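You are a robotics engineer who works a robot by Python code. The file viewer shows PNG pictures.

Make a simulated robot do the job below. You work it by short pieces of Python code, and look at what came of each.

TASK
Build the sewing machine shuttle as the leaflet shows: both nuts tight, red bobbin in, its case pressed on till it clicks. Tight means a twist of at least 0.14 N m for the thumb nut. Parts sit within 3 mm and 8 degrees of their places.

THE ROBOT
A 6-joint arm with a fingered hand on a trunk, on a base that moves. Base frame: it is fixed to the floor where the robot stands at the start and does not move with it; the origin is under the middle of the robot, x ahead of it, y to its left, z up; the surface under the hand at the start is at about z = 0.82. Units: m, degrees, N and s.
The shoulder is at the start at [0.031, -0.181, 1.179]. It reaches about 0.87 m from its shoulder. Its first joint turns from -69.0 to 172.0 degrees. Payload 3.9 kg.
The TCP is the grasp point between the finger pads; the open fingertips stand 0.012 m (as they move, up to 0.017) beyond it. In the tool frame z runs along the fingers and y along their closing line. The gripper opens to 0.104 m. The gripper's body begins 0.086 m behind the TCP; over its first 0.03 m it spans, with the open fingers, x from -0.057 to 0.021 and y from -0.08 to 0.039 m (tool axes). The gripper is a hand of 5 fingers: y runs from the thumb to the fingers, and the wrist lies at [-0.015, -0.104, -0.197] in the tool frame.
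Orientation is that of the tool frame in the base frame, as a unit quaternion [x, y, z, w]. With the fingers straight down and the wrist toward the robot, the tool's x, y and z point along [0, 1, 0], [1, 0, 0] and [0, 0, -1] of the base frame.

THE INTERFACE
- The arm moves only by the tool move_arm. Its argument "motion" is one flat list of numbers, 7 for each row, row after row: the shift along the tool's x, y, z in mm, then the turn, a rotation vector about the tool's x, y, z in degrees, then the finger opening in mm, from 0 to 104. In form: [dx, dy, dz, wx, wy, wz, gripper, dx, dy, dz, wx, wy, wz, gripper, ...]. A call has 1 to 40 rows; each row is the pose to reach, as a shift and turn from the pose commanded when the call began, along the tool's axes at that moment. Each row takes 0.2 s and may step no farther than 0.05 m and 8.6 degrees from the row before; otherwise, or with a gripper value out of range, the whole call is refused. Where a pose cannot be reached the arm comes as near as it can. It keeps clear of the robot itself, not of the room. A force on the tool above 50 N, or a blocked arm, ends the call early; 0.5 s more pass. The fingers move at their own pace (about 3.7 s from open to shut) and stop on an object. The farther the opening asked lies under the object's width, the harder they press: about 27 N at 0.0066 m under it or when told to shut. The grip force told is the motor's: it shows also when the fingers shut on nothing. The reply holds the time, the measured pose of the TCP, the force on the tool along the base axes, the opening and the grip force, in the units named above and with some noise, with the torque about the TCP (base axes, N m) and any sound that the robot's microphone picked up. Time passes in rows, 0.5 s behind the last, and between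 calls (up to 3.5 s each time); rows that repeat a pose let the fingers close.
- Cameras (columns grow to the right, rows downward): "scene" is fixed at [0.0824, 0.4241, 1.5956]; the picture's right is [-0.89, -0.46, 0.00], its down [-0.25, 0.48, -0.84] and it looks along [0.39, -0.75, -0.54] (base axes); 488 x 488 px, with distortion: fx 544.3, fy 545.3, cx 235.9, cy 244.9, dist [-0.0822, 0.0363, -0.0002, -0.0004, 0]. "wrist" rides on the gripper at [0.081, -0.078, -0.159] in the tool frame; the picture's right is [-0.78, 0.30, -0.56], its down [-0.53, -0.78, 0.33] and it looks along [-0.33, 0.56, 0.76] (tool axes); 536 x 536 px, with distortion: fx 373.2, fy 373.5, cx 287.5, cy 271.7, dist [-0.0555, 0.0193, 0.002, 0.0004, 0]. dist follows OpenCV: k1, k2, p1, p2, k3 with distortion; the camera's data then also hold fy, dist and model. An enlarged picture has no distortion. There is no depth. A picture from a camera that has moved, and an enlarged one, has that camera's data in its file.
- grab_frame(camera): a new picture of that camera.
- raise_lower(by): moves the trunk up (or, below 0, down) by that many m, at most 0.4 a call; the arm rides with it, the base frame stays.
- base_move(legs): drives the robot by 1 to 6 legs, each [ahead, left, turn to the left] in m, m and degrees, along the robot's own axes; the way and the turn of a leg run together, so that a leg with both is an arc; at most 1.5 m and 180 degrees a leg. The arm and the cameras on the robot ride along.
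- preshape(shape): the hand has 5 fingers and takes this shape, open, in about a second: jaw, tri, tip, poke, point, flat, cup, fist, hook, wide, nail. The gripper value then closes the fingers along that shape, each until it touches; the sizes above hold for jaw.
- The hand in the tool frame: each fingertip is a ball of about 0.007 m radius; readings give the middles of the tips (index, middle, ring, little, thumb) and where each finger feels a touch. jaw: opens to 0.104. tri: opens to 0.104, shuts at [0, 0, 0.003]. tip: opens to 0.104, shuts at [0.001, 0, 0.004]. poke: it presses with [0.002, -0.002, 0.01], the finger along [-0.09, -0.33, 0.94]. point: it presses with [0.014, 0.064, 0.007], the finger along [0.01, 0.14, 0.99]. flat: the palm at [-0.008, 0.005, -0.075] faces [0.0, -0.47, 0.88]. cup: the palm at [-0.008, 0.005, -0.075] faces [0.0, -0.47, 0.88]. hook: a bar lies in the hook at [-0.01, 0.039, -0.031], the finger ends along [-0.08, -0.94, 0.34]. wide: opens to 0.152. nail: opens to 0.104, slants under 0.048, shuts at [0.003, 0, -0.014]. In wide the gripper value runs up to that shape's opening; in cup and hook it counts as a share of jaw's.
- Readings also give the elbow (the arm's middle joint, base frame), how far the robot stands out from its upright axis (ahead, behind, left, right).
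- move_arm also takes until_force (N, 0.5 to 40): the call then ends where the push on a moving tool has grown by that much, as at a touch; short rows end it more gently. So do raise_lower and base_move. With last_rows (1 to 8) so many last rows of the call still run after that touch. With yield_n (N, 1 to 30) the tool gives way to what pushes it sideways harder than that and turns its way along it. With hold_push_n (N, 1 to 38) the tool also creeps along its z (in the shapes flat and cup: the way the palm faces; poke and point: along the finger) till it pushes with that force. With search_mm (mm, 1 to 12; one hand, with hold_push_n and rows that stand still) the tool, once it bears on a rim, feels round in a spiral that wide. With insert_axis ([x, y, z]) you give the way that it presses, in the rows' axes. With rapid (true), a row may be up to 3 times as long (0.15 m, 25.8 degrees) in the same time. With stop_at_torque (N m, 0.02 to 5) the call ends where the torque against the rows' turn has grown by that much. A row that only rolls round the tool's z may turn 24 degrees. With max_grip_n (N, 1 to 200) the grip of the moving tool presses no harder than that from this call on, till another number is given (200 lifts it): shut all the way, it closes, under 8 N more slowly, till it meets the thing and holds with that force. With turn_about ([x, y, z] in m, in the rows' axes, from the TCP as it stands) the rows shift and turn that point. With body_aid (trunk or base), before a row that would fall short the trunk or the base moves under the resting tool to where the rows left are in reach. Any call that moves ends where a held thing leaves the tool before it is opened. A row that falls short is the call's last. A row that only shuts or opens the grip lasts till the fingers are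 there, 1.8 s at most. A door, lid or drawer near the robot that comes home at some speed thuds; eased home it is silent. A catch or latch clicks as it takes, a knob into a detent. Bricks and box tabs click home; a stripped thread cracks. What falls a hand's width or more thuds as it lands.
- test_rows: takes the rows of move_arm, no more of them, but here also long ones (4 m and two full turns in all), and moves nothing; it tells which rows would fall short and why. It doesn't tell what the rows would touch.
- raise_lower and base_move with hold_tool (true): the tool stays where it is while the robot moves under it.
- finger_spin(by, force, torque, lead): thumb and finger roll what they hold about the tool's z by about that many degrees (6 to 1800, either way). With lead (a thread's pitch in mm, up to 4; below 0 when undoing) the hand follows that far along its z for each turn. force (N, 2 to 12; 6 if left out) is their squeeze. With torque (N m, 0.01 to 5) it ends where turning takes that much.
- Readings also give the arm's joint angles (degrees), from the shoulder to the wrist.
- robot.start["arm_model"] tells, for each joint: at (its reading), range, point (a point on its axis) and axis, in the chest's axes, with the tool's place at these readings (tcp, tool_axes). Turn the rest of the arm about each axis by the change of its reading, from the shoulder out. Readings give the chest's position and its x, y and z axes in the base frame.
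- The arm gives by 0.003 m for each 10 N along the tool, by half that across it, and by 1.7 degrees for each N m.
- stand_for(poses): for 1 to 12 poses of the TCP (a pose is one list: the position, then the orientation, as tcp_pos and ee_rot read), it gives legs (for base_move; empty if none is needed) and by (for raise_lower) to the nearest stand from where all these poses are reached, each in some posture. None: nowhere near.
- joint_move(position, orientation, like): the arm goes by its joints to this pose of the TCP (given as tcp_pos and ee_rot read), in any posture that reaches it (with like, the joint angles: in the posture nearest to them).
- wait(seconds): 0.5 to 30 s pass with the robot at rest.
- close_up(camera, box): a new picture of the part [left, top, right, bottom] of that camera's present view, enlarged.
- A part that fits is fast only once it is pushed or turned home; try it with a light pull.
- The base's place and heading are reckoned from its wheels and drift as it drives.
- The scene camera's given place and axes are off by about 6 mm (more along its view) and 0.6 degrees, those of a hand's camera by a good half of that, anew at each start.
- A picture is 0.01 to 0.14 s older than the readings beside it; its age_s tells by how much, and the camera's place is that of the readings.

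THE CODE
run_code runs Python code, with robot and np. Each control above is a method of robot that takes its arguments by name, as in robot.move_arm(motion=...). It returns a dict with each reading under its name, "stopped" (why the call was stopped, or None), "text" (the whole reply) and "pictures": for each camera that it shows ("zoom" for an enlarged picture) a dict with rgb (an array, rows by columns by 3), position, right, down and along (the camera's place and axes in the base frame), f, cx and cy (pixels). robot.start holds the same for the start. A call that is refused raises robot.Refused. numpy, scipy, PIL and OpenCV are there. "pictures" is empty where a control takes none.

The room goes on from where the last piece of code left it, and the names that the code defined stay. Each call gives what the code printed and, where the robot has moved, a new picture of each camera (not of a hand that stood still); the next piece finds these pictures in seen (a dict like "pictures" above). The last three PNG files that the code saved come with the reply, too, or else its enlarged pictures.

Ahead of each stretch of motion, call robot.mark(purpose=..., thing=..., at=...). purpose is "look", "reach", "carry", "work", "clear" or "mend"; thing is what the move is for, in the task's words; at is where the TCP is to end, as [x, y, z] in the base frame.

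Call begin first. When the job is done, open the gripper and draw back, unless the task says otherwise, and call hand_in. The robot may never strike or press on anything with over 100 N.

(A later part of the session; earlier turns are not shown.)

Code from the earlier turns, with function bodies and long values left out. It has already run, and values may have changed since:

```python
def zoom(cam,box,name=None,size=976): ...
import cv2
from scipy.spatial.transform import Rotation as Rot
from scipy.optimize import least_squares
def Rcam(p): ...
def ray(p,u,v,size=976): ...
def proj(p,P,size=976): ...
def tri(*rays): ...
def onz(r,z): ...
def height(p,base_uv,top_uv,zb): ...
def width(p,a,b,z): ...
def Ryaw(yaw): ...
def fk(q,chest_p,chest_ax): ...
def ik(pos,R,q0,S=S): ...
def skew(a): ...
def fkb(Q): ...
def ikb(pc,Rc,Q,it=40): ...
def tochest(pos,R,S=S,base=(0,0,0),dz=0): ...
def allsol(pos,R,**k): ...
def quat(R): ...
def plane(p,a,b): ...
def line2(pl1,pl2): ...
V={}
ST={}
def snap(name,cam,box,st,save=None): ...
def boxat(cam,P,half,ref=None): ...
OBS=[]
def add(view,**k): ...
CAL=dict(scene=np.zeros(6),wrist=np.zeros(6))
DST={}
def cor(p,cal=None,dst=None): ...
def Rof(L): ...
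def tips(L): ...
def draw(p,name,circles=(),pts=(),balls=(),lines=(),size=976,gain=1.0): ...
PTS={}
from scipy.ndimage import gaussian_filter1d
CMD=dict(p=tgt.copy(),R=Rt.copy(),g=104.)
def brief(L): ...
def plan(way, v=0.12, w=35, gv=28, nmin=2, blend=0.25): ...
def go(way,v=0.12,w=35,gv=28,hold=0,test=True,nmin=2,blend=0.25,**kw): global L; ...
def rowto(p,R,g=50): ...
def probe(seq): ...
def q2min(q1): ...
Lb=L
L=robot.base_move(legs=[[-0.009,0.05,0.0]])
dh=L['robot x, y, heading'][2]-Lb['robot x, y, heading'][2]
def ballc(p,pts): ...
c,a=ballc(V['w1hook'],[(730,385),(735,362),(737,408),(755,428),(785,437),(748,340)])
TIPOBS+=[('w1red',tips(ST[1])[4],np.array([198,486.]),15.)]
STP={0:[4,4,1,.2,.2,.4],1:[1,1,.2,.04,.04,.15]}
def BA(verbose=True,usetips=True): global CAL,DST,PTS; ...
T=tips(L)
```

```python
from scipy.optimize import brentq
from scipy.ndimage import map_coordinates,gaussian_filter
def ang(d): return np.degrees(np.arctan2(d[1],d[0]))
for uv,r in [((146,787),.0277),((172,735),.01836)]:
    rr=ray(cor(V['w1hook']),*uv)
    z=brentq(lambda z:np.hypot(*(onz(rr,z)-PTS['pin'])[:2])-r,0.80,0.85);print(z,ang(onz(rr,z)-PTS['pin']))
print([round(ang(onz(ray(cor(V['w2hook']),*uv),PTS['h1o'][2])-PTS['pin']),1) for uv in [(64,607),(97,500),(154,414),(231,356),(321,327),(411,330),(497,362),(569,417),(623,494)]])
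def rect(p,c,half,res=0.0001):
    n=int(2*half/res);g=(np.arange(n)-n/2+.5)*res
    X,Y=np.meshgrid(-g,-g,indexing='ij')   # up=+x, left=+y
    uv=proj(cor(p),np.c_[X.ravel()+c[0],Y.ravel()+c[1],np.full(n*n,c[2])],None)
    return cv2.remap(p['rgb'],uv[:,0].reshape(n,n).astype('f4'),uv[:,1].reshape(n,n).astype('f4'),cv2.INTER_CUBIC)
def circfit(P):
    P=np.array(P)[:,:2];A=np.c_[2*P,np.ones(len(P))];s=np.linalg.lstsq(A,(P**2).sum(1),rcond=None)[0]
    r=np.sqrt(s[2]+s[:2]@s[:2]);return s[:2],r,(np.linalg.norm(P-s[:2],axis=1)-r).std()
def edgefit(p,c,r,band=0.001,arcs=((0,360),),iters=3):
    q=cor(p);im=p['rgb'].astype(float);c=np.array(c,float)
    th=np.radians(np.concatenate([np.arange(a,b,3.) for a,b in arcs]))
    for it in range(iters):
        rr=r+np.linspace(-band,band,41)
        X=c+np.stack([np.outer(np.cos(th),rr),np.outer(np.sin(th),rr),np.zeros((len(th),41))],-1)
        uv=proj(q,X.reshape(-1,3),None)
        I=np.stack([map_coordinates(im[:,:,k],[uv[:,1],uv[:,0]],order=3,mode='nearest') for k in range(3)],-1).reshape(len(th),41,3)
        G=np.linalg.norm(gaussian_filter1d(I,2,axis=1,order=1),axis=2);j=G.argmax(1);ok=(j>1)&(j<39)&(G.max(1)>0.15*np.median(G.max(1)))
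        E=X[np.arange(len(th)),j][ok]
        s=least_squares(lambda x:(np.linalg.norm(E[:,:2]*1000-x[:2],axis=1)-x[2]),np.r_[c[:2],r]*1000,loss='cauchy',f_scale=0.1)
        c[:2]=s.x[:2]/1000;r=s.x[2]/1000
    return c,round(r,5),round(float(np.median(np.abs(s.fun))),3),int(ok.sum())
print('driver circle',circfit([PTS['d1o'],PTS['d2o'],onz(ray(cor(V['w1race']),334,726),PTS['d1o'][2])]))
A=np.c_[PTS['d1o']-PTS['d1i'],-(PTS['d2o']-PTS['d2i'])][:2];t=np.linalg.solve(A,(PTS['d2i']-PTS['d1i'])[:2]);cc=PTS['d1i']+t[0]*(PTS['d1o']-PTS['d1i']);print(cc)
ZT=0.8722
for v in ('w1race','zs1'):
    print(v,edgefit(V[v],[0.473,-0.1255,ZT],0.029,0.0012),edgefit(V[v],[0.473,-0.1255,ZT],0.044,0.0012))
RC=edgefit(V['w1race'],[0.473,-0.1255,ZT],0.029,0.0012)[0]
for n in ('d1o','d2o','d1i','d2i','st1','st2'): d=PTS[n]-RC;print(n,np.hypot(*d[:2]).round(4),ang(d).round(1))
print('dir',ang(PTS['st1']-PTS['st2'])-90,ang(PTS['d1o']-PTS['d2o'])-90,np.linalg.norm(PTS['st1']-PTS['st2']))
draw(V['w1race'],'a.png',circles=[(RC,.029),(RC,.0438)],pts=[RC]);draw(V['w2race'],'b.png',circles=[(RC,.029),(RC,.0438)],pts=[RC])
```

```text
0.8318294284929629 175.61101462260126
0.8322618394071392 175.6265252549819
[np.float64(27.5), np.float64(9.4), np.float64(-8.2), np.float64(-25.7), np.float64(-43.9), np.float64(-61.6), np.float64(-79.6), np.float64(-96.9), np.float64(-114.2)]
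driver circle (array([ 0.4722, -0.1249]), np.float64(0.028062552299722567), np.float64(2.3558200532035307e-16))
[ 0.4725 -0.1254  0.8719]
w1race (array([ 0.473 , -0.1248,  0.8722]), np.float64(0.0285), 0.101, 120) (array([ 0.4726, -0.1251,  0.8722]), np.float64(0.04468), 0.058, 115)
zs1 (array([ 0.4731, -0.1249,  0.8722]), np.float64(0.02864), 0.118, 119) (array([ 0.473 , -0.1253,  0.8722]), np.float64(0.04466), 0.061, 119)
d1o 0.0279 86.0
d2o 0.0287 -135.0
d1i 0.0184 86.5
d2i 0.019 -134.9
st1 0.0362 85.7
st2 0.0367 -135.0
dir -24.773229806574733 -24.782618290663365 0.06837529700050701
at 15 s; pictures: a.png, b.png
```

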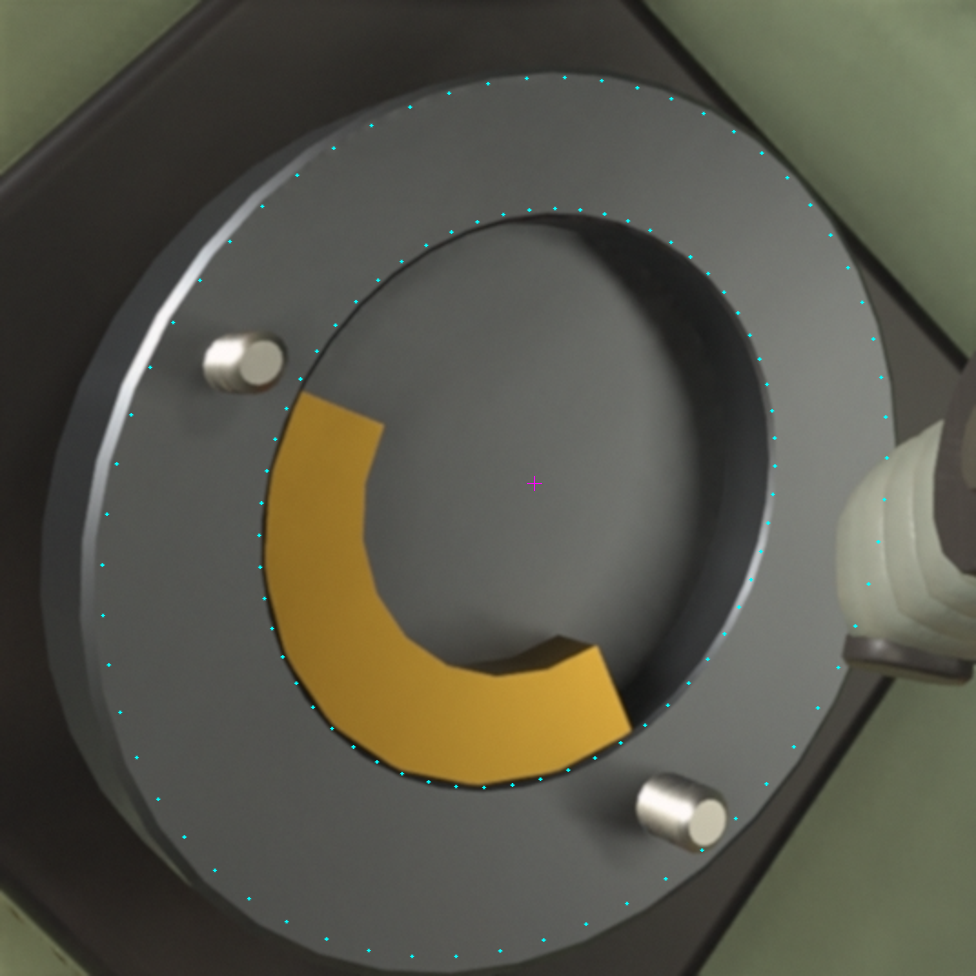

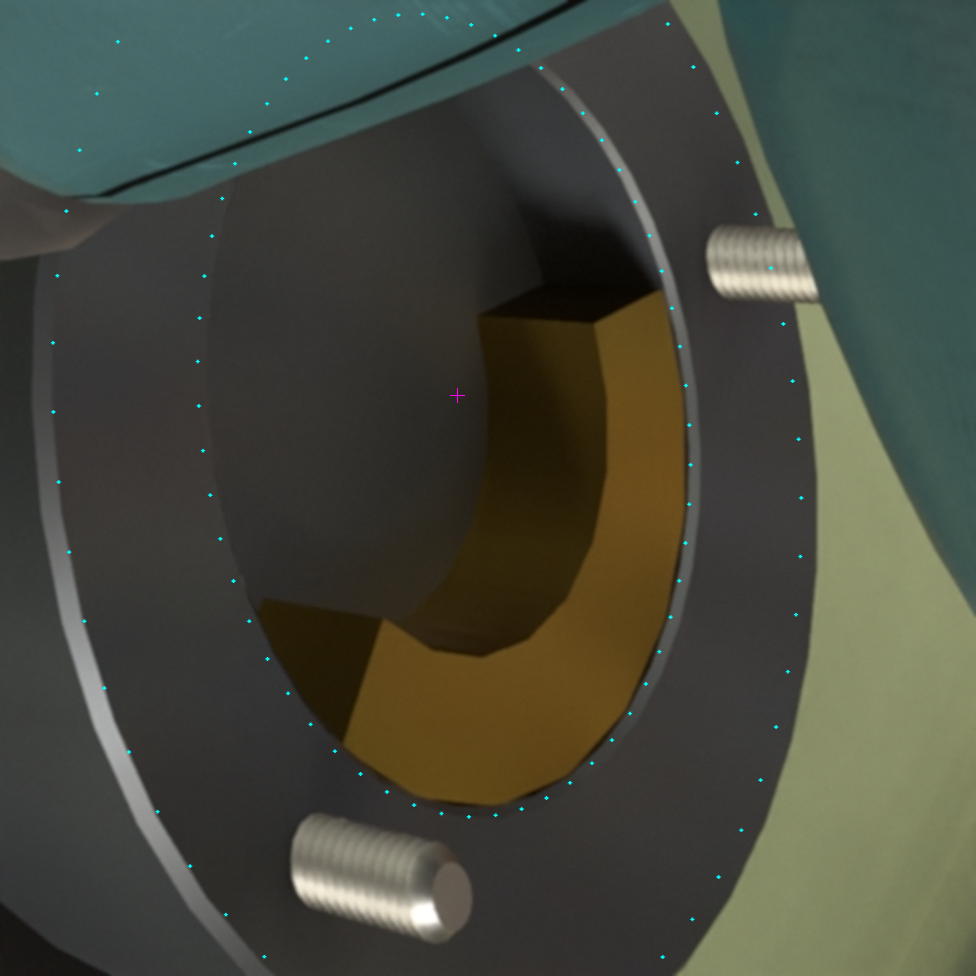

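```python
def sync():
    CMD['p']=np.array(L['tcp_pos']);CMD['R']=Rof(L)
def Rp(yaw,pitch=0,roll=0): return Ryaw(yaw)@Rot.from_euler('xy',[pitch,roll],degrees=True).as_matrix()
RC=np.array([0.4727,-0.1252,0.8725]);RDIR=-24.8
sync()
pin=PTS['pin'].copy();Rg=Rp(-77,-4)
Pg=pin-[0,0,0.0068]-Rg@np.array([0.0002,-0.0003,0.0035])
print(Pg)
robot.mark(purpose='reach',thing='shuttle hook',at=Pg.tolist())
go([(Pg+[0,0,0.014],Rg,13,0.05),(Pg,Rg,13,0.02)])
snap('w3hook','wrist',boxat('wrist',pin-[0,0,.005],60,ref=robot.grab_frame(camera='wrist')['pictures']['wrist']),3)
T=tips(L);draw(V['w3hook'],'a.png',balls=[(T[0],.0067),(T[4],.0078)],pts=[pin,pin-[0,0,.022],PTS['h1o']])
print((T[0]-pin)@Ryaw(-77)*1000,(T[4]-pin)@Ryaw(-77)*1000)
```

```text
[ 0.5859 -0.1197  0.851 ]
tcp [0.5867, -0.1185, 0.8489] yaw -77.0 tilt [ 0.9 -3.8] | cmd [ 0.5859 -0.1197  0.851 ] | tips [0.0008, 0.0125, 0.004] [0.0, -0.0137, 0.0031]
    t: 17.6 | wrist_force: [-0.4, -0.1, -0.6] | torque: [0.0, -0.03, -0.01] | grip_width: 0.0105 | gripper_force: 0.0 | joint angles: [30.9, -7.5, 0.0, 56.2, -47.5, -81.9, 85.5] | joints allow a turn about the tool's z of: [40.0, -170.0]
[ 1.6214 11.844   8.5539] [  0.8285 -14.3564   9.449 ]
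at 18 s; pictures: scene, wrist, a.png
```

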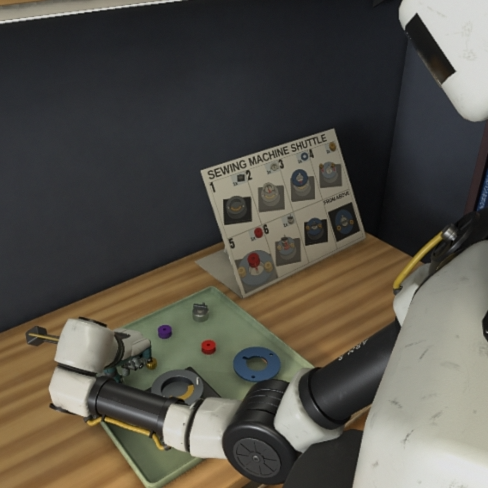

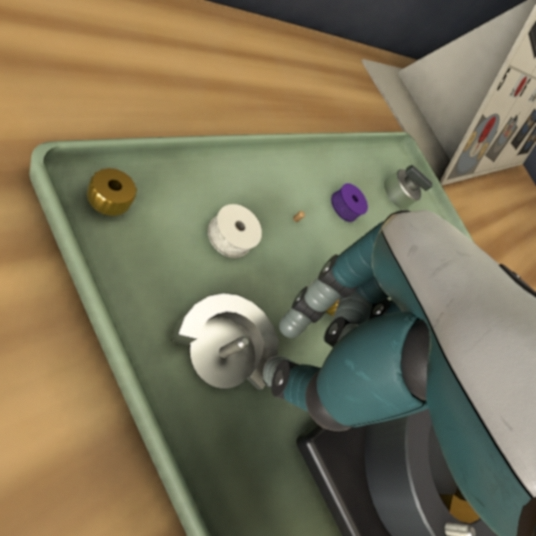

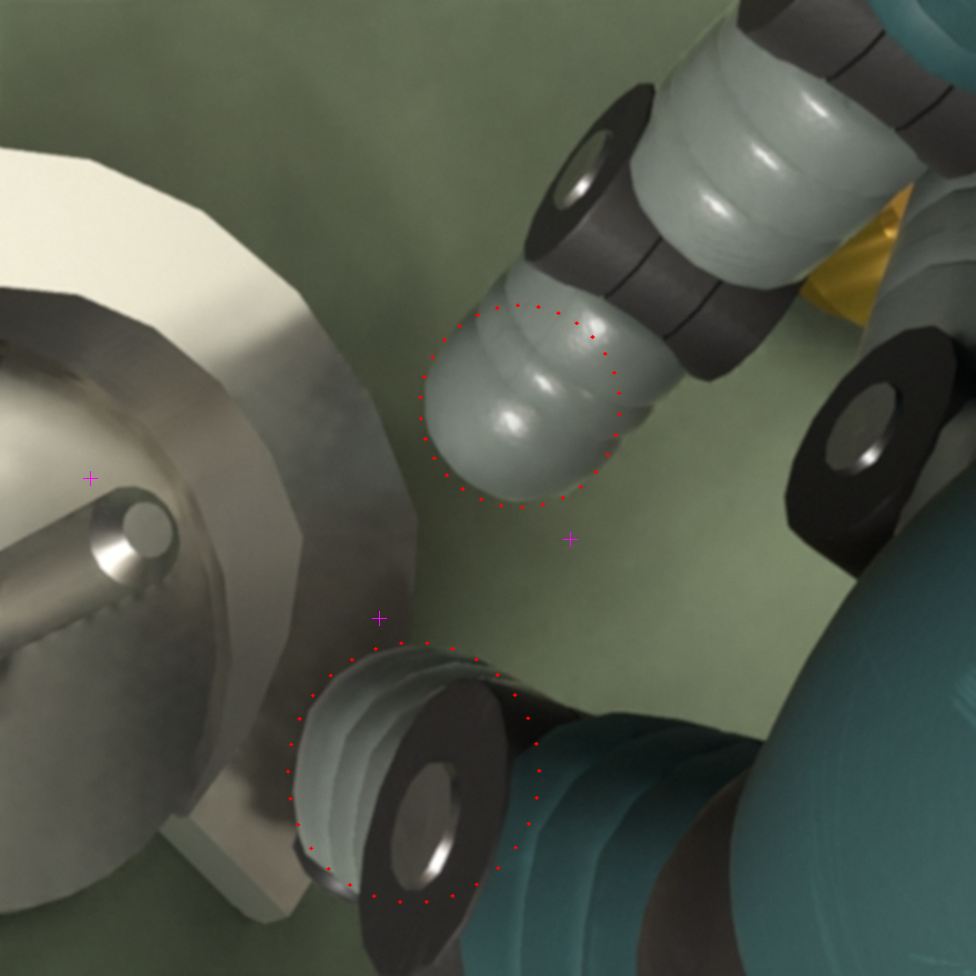

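```python
snap('w3far','wrist',[80,160,320,400],3)
draw(V['w3far'],'a.png',pts=list(PTS.values()))
snap('w3hook2','wrist',[170,280,295,405],3,'b.png')
snap('w3race','wrist',[400,446,490,536],3);draw(V['w3race'],'c.png',pts=list(PTS.values()))
print(L['text'])
print(onz(ray(cor(V['w3hook']),148,528),pin[2]))
```

```text
t: 17.6
tcp_pos: [0.5867, -0.1185, 0.8489]
ee_rot: [0.993, 0.113, 0.004, 0.034]
wrist_force: [-0.4, -0.1, -0.6]
torque: [0.0, -0.03, -0.01]
grip_width: 0.0105
gripper_force: 0.0
shape: tip
fingertips: [[0.0008, 0.0125, 0.004], [-0.0075, -0.0039, -0.0468], [-0.025, -0.0075, -0.0559], [-0.0358, -0.0077, -0.0619], [0.0, -0.0137, 0.0031]]
joint angles: [30.9, -7.5, 0.0, 56.2, -47.5, -81.9, 85.5]
elbow: [0.2361, 0.0123, 1.0463]
joints allow a turn about the tool's z of: [40.0, -170.0]
trunk travel left (down, up): [-0.415, 0.042]
robot x, y, heading: [0.0321, 0.15, 0.0]
stands out: [0.583, 0.317, 0.297, 0.315]
chest position: [0.0079, 0.1491, 1.3117]
chest axes: [[1.0, 0.0023, -0.0068], [-0.0023, 1.0, 0.0018], [0.0068, -0.0017, 1.0]]
[ 0.6092 -0.1     0.8543]
at 18 s; pictures: a.png, b.png, c.png
```

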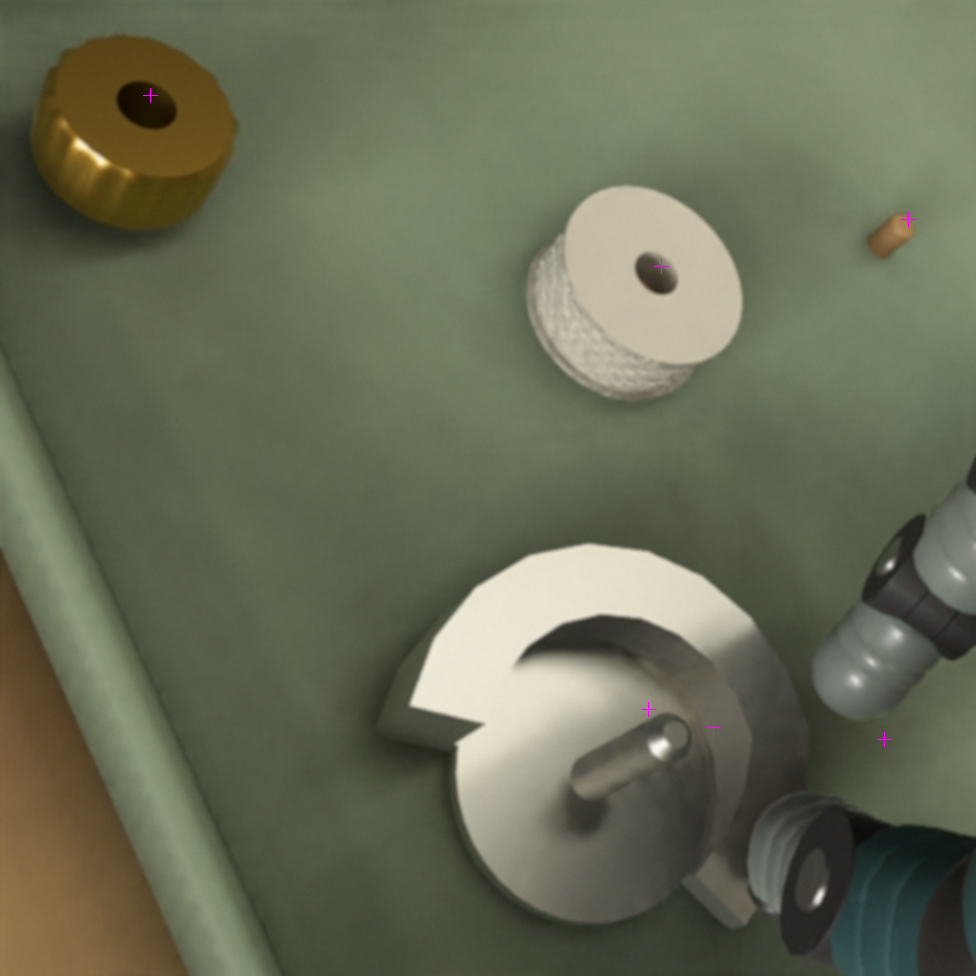

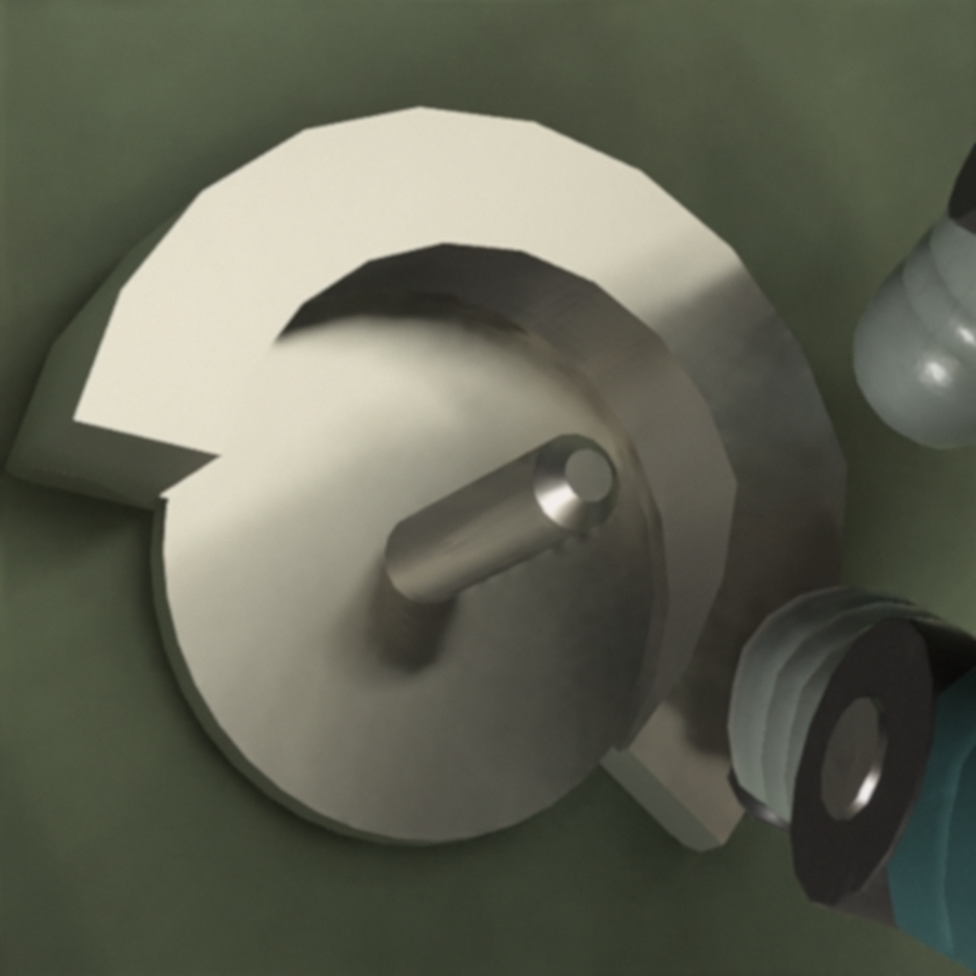

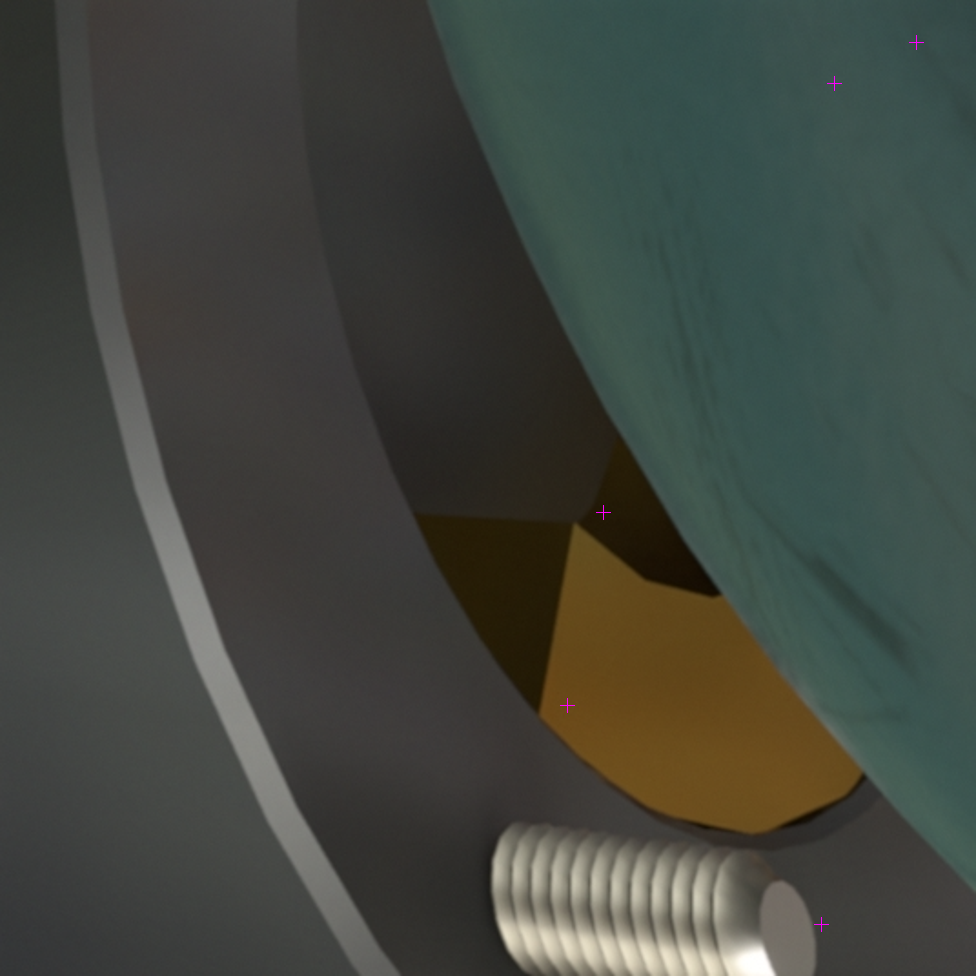

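```python
add('w3far',nutA=(147,105),white=(656,273),peg=(903,224))
add('w3race',st1=(788,935),d1i=(574,522))
snap('w3case','wrist',[325,140,435,250],3,'b.png')
for s in range(1,60): STP[s]=[1,1,1,.1,.1,.15]
BA()
p=V['w3hook2'];q=cor(p)
ZP=PTS['pin'][2]
pin2=onz(ray(q,589,475),ZP);print('pin2',pin2)
E=np.array([onz(ray(q,*uv),ZP-0.012) for uv in [(74,419),(120,293),(202,190),(304,130),(419,106),(535,122),(641,170),(733,248)]])
print(circfit(E),[round(float(ang(e-pin2)),1) for e in E])
print(edgefit(p,pin2-[0,0,.022],.0177,arcs=((50,160),)))
draw(p,'a.png',pts=[pin2,pin2-[0,0,.022]],circles=[(pin2-[0,0,.012],.0277),(pin2-[0,0,.022],.0177)])
```

```text
scene [ 5.88  0.01 10.57 -0.27  0.31  0.11] [3.96 3.65 6.17 0.2  0.24 0.25]
wrist [-2.3  -6.02 -3.04 -0.32 -0.08 -0.11] [0.74 0.87 1.48 0.21 0.18 0.23]
{1: [-0.29, 0.33, 0.19, -0.02, 0.03, 0.03], 2: [0.08, 0.05, -0.7, 0.0, -0.03, -0.04], 3: [0.3, -0.24, 0.55, 0.01, 0.01, 0.0]}
d1i [ 0.4733 -0.1064  0.8704] [1.  1.  1.5]
d1o [ 0.4741 -0.0968  0.8704] [1.  1.  1.5]
d2i [ 0.4586 -0.1383  0.8705] [1.1 1.1 1.5]
d2o [ 0.4517 -0.1452  0.8705] [1.1 1.1 1.5]
h1i [ 0.6025 -0.1111  0.841 ] [0.8 1.  1.7]
h1o [ 0.6108 -0.1068  0.8407] [0.8 1.  1.7]
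nutA [ 0.7042 -0.121   0.8438] [1.2 1.2 2. ]
nutB [ 0.568  -0.1807  0.8432] [0.9 1.3 1.9]
peg [ 0.6225 -0.2166  0.8352] [0.9 1.4 1.8]
pin [ 0.586  -0.1196  0.8529] [0.7 1.  1.5]
st1 [ 0.4749 -0.0884  0.8845] [1.  1.  1.4]
st2 [ 0.446  -0.151   0.8846] [1.1 1.2 1.5]
white [ 0.6476 -0.1619  0.8409] [0.9 1.2 1.7]
rms 0.48 [] tips [[5.0, -3.0], [-3.0, 3.0], [-8.0, 1.0]]
pin2 [ 0.6091 -0.1011  0.8529]
(array([ 0.609 , -0.1011]), np.float64(0.028110696347928687), np.float64(2.955889660716747e-05)) [28.6, 11.3, -6.9, -24.3, -42.2, -60.1, -77.6, -95.4]
(array([ 0.6091, -0.1011,  0.8309]), np.float64(0.01814), 0.001, 37)
at 18 s; pictures: b.png, a.png
```

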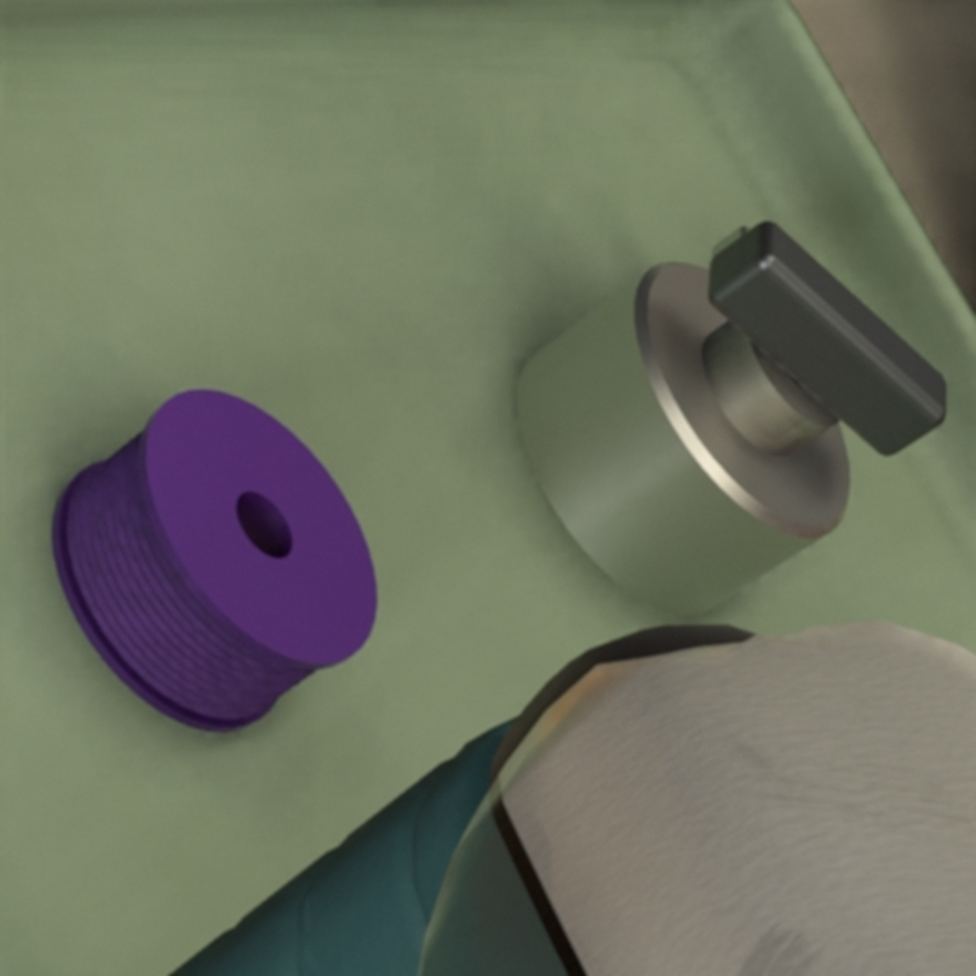

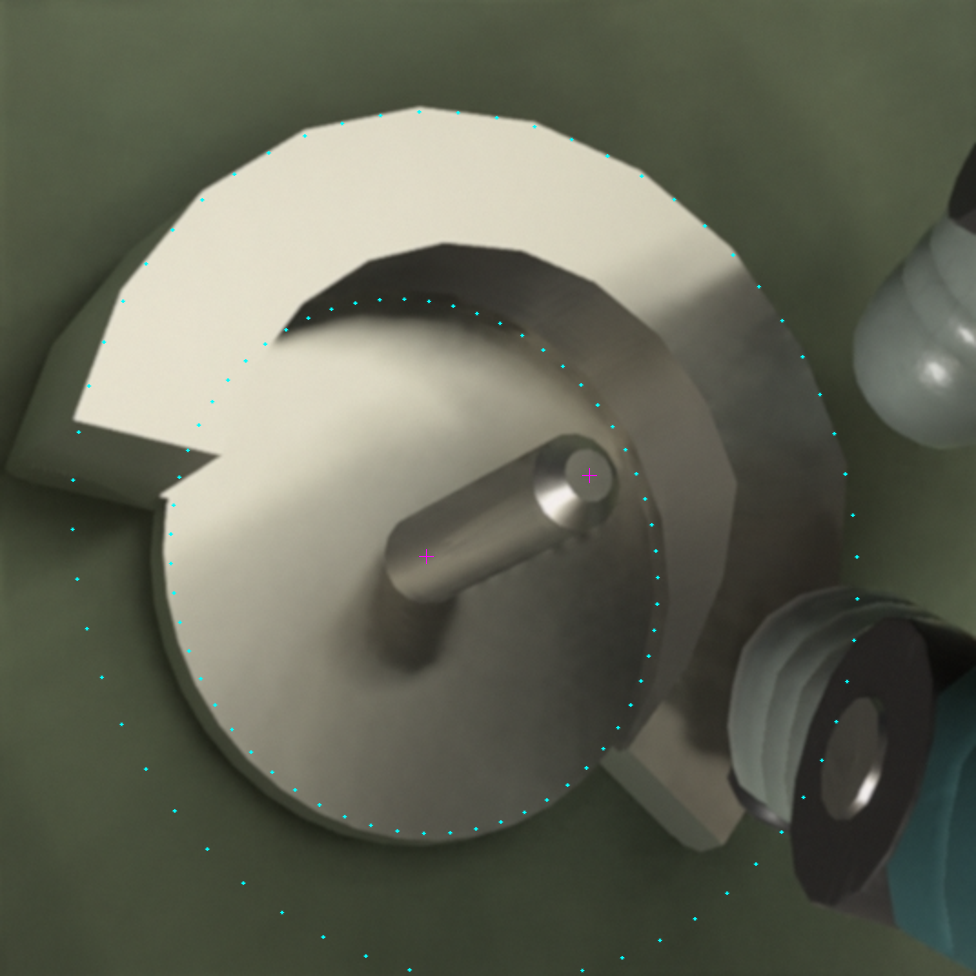

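```python
def sync(st=None):
    CMD['p']=np.array(L['tcp_pos']);CMD['R']=Rof(L)
    if st is not None and st in DST:
        d=DST[st];cp=[v for v in V.values() if v['cam']=='wrist' and v['st']==st][0]['position']
        Rd=Rot.from_rotvec(np.radians(d[3:])).as_matrix()
        CMD['p']=cp+d[:3]/1000+Rd@(CMD['p']-cp);CMD['R']=Rd@CMD['R']
def wframe(): return robot.grab_frame(camera='wrist')['pictures']['wrist']
sync(3);print(CMD['p'])
Rg=Rp(-75,-4)
Pg=pin2-[0,0,0.0068]-Rg@np.array([0.0004,-0.0005,0.0035])
robot.mark(purpose='mend',thing='shuttle hook',at=Pg.tolist())
go([(CMD['p']+[0,0,0.016],None,None,0.04),(Pg+[0,0,0.017],Rg,None,0.05),(Pg,Rg,None,0.02)])
wf=wframe()
snap('w4hook','wrist',boxat('wrist',pin2-[0,0,.015],65,ref=wf),4)
snap('w4far','wrist',[100,110,440,450],4);draw(V['w4far'],'b.png',pts=[PTS[k] for k in ('nutA','white','peg')])
T=tips(L);draw(V['w4hook'],'a.png',balls=[(T[0],.0066),(T[4],.0076)],pts=[pin2,pin2-[0,0,.022]])
print((T[0]-pin2)@Ryaw(-75)*1000,(T[4]-pin2)@Ryaw(-75)*1000)
```

```text
[ 0.587  -0.1187  0.8494]
tcp [0.608, -0.1016, 0.8483] yaw -75.1 tilt [ 1.2 -4.1] | cmd [ 0.6087 -0.1015  0.8496] | tips [0.0008, 0.0125, 0.004] [0.0, -0.0137, 0.0031]
    t: 20.2 | wrist_force: [0.2, 0.7, 0.5] | torque: [-0.01, -0.02, 0.02] | grip_width: 0.0105 | gripper_force: 0.0 | touch: [[0.0041, 0.0183, 0.009], -, -, -, -] | joint angles: [35.1, -8.8, 0.0, 48.5, -49.0, -79.4, 87.6] | joints allow a turn about the tool's z of: [30.0, -160.0]
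[-0.3562 12.9523  7.6559] [ -1.1317 -13.2422   8.7217]
at 20 s; pictures: scene, wrist, b.png, a.png
```

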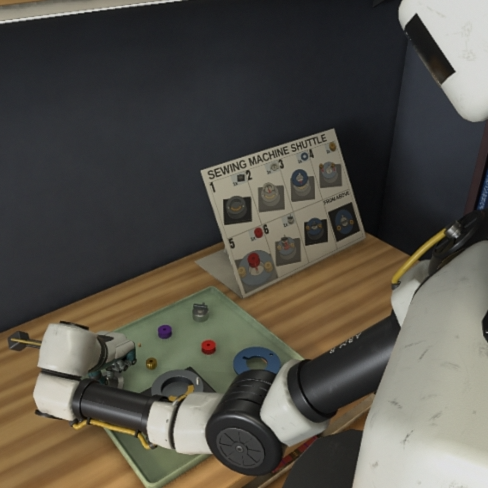

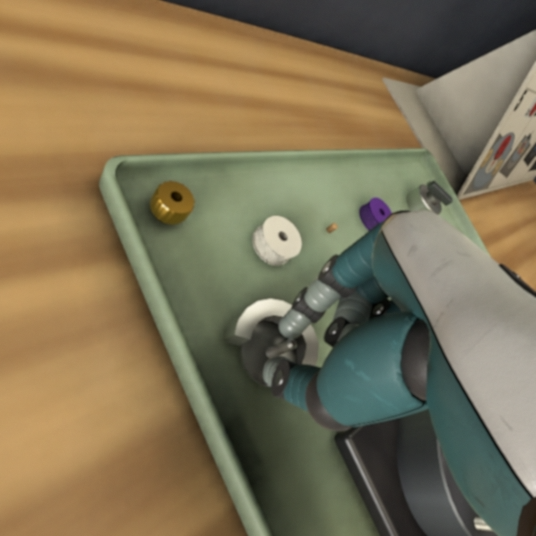

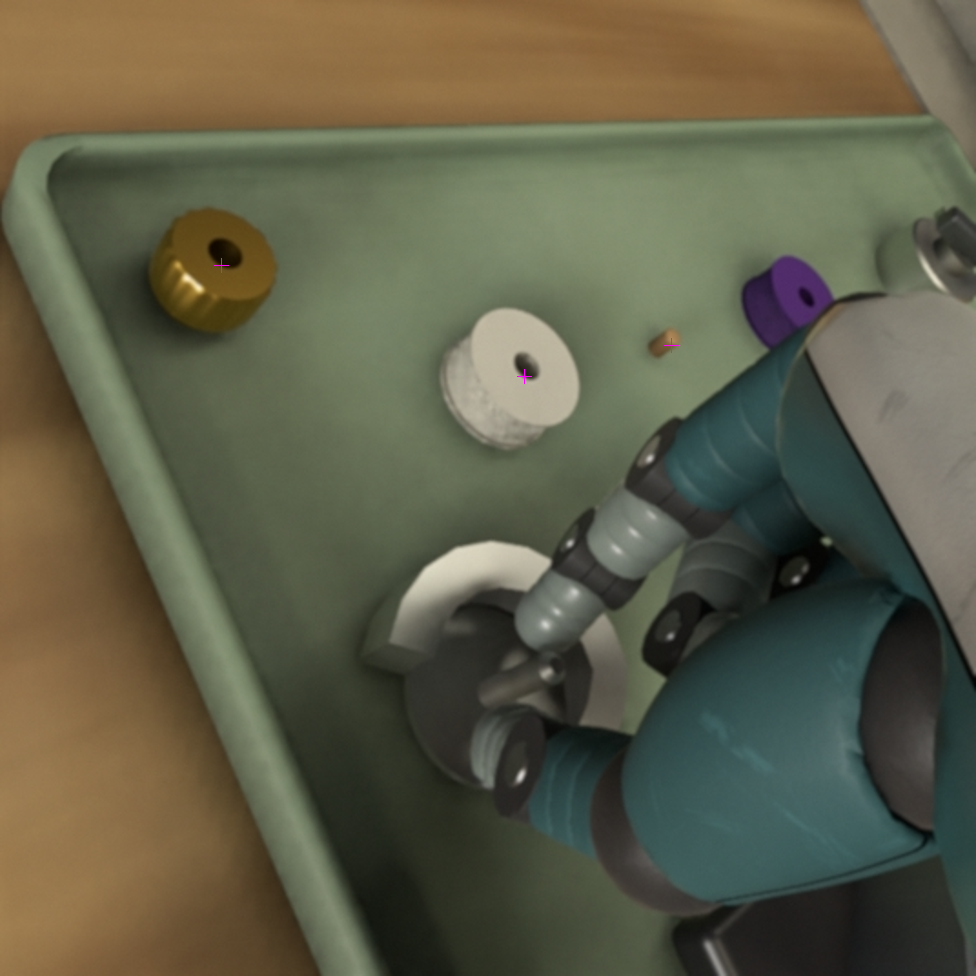

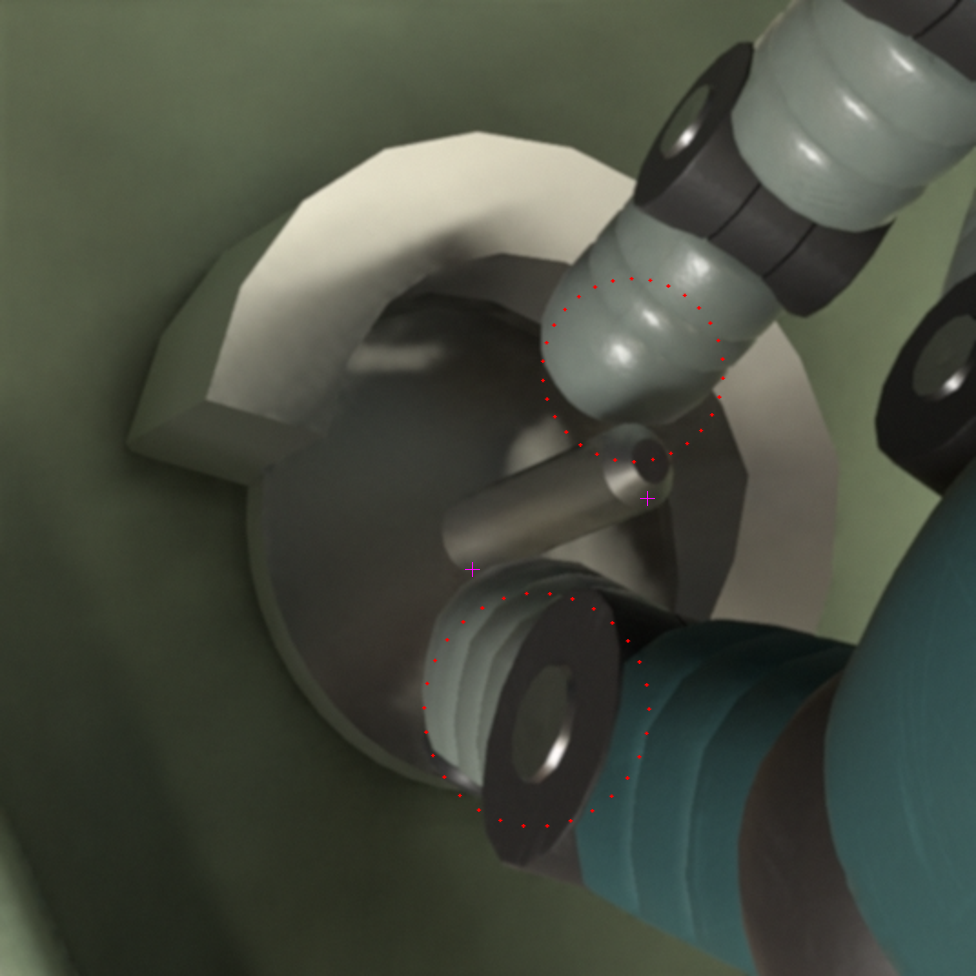

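```python
for n,p in V.items():
    if p['cam']=='wrist' and p['st'] in ST:
        l=ST[p['st']];R=Rof(l)
        print(n,p['position'],((p['position']-l['tcp_pos'])@R*1000).round(2),np.degrees(Rot.from_matrix(R.T@Rcam(p)).as_rotvec()).round(2),p['age_s'])
print(wf['position'],seen['wrist']['position'])
for i in range(3): print(wframe()['position'])
```

```text
w1race [ 0.4583 -0.0434  1.1272] [  79.99  -79.58 -157.35] [-38.57  38.61 143.6 ] 0.034
w1hook [ 0.4583 -0.0434  1.1272] [  79.99  -79.58 -157.35] [-38.57  38.61 143.6 ] 0.034
w1red [ 0.4583 -0.0434  1.1272] [  79.99  -79.58 -157.35] [-38.57  38.61 143.6 ] 0.034
w1thumb [ 0.4583 -0.0434  1.1272] [  79.99  -79.58 -157.35] [-38.57  38.61 143.6 ] 0.034
w2hook [ 0.6545 -0.0354  1.0527] [  80.79  -80.3  -155.93] [-38.57  38.65 143.47] 0.02
w2race [ 0.6545 -0.0354  1.0527] [  80.79  -80.3  -155.93] [-38.57  38.65 143.47] 0.02
w2far [ 0.6545 -0.0354  1.0527] [  80.79  -80.3  -155.93] [-38.57  38.65 143.47] 0.02
w2case [ 0.6545 -0.0354  1.0527] [  80.79  -80.3  -155.93] [-38.57  38.65 143.47] 0.02
w3hook [ 0.6442 -0.013   1.    ] [  79.77  -79.33 -156.88] [-38.39  38.54 143.59] 0.046
w3far [ 0.6442 -0.013   1.    ] [  79.77  -79.33 -156.88] [-38.39  38.54 143.59] 0.046
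w3hook2 [ 0.6442 -0.013   1.    ] [  79.77  -79.33 -156.88] [-38.39  38.54 143.59] 0.046
w3race [ 0.6442 -0.013   1.    ] [  79.77  -79.33 -156.88] [-38.39  38.54 143.59] 0.046
w3case [ 0.6442 -0.013   1.    ] [  79.77  -79.33 -156.88] [-38.39  38.54 143.59] 0.046
w4hook [0.6641 0.0055 0.9992] [  82.18  -77.47 -156.95] [-38.88  38.55 143.6 ] 0.041
w4far [0.6641 0.0055 0.9992] [  82.18  -77.47 -156.95] [-38.88  38.55 143.6 ] 0.041
[0.6641 0.0055 0.9992] [0.6641 0.0055 0.9992]
[0.6641 0.0055 0.9992]
[0.6641 0.0055 0.9992]
[0.6641 0.0055 0.9992]
at 20 s; pictures: none, as the robot has not moved
```

```python
NP=np.array([80.8,-78.9,-157.2])/1000;NR=Rot.from_rotvec(np.radians([-38.58,38.59,143.57])).as_matrix()
def fixview(p,l):
    if 'raw' not in p: p['raw']=(p['position'].copy(),Rcam(p).copy())
    cp,cR=p['raw']
    R=Rot.from_matrix(np.array([Rof(l),cR@NR.T])).mean().as_matrix()
    t=(np.array(l['tcp_pos'])+cp-cR@NR.T@NP)/2
    C=R@NR;p.update(position=t+R@NP,right=C[:,0],down=C[:,1],along=C[:,2],tp=t,tR=R,ft=np.array(l['fingertips']))
def snap(name,cam,box,st,save=None):
    p=zoom(cam,box,save);p['cam']=cam;p['st']=st;V[name]=p;ST[st]=L
    if cam=='wrist': fixview(p,L)
    return p
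for n,p in V.items():
    if p['cam']=='wrist' and p['st'] in ST: fixview(p,ST[p['st']])
def vtip(v,i): p=V[v];return p['tp']+p['tR']@p['ft'][i]
def tool(v):
    p=V[v];d=DST.get(p['st'],np.zeros(6));Rd=Rot.from_rotvec(np.radians(d[3:])).as_matrix()
    return p['position']+d[:3]/1000+Rd@(p['tp']-p['position']),Rd@p['tR']
def ctips(v):
    t,R=tool(v);return t+V[v]['ft']@R.T
def sync(v): CMD['p'],CMD['R']=tool(v)
c3,a=ballc(V['w3hook'],[(424,405),(431,440),(452,473),(485,495),(520,502),(560,493),(590,472),(432,365)]);print(c3,a*.2)
t3,a=ballc(V['w3hook'],[(293,790),(298,740),(312,700),(345,666),(380,650),(420,645),(296,830)]);print(t3,a*.19)
TIPOBS=[('w2hook',vtip('w2hook',0),TIPOBS[0][2],4.),('w1hook',vtip('w1hook',0),TIPOBS[1][2],4.),('w1red',vtip('w1red',4),TIPOBS[2][2],15.),('w3hook',vtip('w3hook',0),c3,3.),('w3hook',vtip('w3hook',4),t3,8.)]
for s in range(1,90): STP[s]=[.7,.7,.7,.1,.1,.1]
STP[1]=[1.2,1.2,.7,.1,.1,.2]
add('w3hook2',pin2=(589,475),g1o=(74,419));add('w4hook',pin2=(650,461),g1o=(207,400))
add('w4far',nutA=(225,252.5),white=(527,366),peg=(672,338),purple=(807,297))
add('w2case',purple=(222,644));add('w3case',purple=(264,524))
BA()
t,R=tool('w4hook');print(t,(PTS['pin2']-t)@R*1000)
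T=ctips('w4hook');print((T[0]-PTS['pin2'])@Ryaw(-75)*1000,(T[4]-PTS['pin2'])@Ryaw(-75)*1000)
pp=onz(ray(cor(V['w4hook']),650,461),PTS['pin'][2]);print(pp,(T[0]-pp)@Ryaw(-75)*1000,(T[4]-pp)@Ryaw(-75)*1000)
```

```text
[520.4158 403.867 ] 0.006324771175586829
[419.2774 776.4943] 0.007874769714638876
scene [ 5.3   1.13 12.14 -0.25  0.36  0.16] [3.77 3.54 5.21 0.2  0.23 0.23]
wrist [-2.56 -4.95 -2.39 -0.32 -0.04 -0.06] [0.65 0.77 1.3  0.2  0.18 0.21]
{1: [-0.3, 0.43, 0.3, -0.03, 0.01, 0.01], 2: [0.19, -0.08, -0.88, 0.01, -0.06, -0.02], 3: [0.32, -0.69, 0.64, -0.0, 0.01, 0.0], 4: [-0.37, 0.69, -0.09, 0.01, 0.02, 0.01]}
d1i [ 0.4731 -0.1064  0.87  ] [0.9 0.9 1.2]
d1o [ 0.4739 -0.0968  0.87  ] [0.9 1.  1.3]
d2i [ 0.4585 -0.1383  0.8701] [1.  1.  1.2]
d2o [ 0.4515 -0.1452  0.8702] [1.  1.  1.2]
g1o [ 0.6335 -0.0878  0.841 ] [0.6 1.1 2.1]
h1i [ 0.6021 -0.1114  0.8407] [0.6 0.9 1.3]
h1o [ 0.6105 -0.1071  0.8404] [0.6 0.9 1.4]
nutA [ 0.7037 -0.1214  0.8435] [0.8 1.1 1.6]
nutB [ 0.5676 -0.1808  0.8429] [0.8 1.2 1.6]
peg [ 0.6219 -0.2167  0.8349] [0.7 1.2 1.4]
pin [ 0.5857 -0.1198  0.8526] [0.6 0.9 1.2]
pin2 [ 0.6087 -0.1017  0.8521] [0.8 1.3 2.1]
purple [ 0.5968 -0.2707  0.841 ] [0.9 2.  1.7]
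st1 [ 0.4747 -0.0885  0.8841] [0.9 0.9 1.2]
st2 [ 0.4458 -0.1509  0.8842] [1.  1.1 1.3]
white [ 0.6471 -0.1621  0.8406] [0.6 1.1 1.4]
rms 0.47 [] tips [[-7.0, -1.0], [3.0, 1.0], [1.0, 5.0], [2.0, 1.0], [-1.0, -7.0]]
[ 0.6081 -0.1014  0.8483] [ 0.504   0.6678 -3.7508]
[ 0.2737 12.3794  6.8438] [ -0.4721 -13.8161   7.9068]
[ 0.6089 -0.1013  0.8526] [-0.0301 12.6632  7.3535] [ -0.7759 -13.5323   8.4165]
at 20 s; pictures: none, as the robot has not moved
```

```python
def grip(g,n=2,**kw):
    global L
    L=robot.move_arm(motion=[0,0,0,0,0,0,g]*n,**kw);CMD['g']=g;brief(L)
    if L['stopped']: print('STOPPED',L['stopped'])
sync('w4hook')
robot.mark(purpose='reach',thing='shuttle hook',at=CMD['p'].tolist())
grip(0,2,max_grip_n=15)
snap('w5hook','wrist',[205,285,335,415],5,'a.png')
```

```text
tcp [0.6091, -0.1017, 0.8476] yaw -75.2 tilt [ 1.  -4.1] | cmd [ 0.6081 -0.1014  0.8483] | tips [0.0011, 0.008, 0.0048] [-0.0004, -0.0073, 0.0025]
    t: 21.3 | wrist_force: [0.1, 0.7, -0.2] | mean force: [0.09, -0.12, 0.11] | torque: [-0.02, 0.02, 0.01] | grip_width: 0.0009 | gripper_force: 12.7 | touch: [[0.0016, 0.0044, 0.0044], -, -, -, [0.0015, -0.0016, 0.0029]] | joint angles: [35.0, -8.8, 0.0, 48.5, -48.9, -79.3, 87.6] | joints allow a turn about the tool's z of: [30.0, -160.0]
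at 21 s; pictures: scene, wrist, a.png
```

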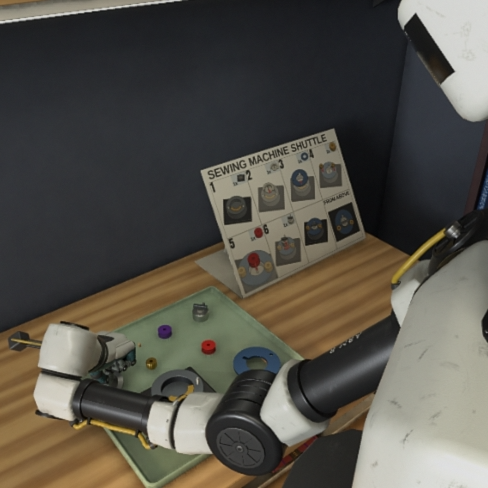

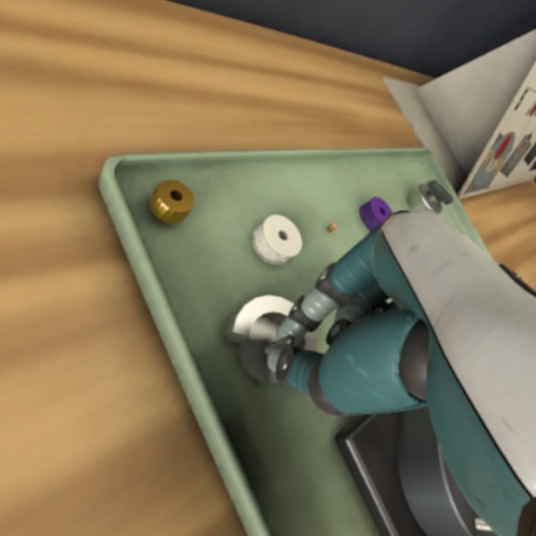

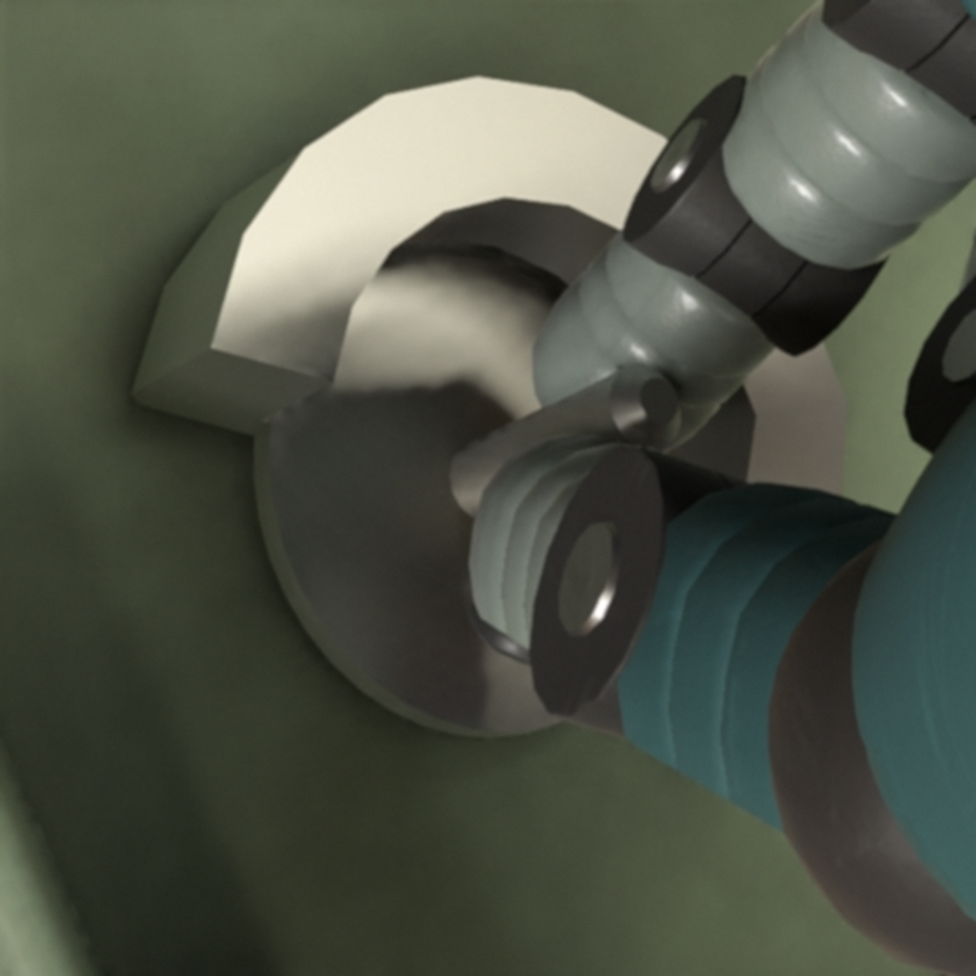

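```python
robot.mark(purpose='carry',thing='shuttle hook',at=[0.4715,-0.1253,0.877])
go([(CMD['p']+[0,0,0.025],None,None,0.04)])
snap('w6hook','wrist',[205,285,335,415],6,'a.png')
```

```text
tcp [0.6086, -0.1014, 0.8736] yaw -75.2 tilt [ 1.1 -4.1] | cmd [ 0.6081 -0.1014  0.8733] | tips [0.0019, 0.001, 0.0011] [-0.0066, 0.0002, 0.0002]
    t: 22.8 | wrist_force: [0.0, -0.6, -0.1] | torque: [0.02, 0.03, 0.02] | grip_width: 0.0 | gripper_force: 15.0 | joint angles: [35.0, -9.3, 0.0, 53.7, -48.8, -82.9, 84.0] | joints allow a turn about the tool's z of: [30.0, -160.0]
at 23 s; pictures: scene, wrist, a.png
```

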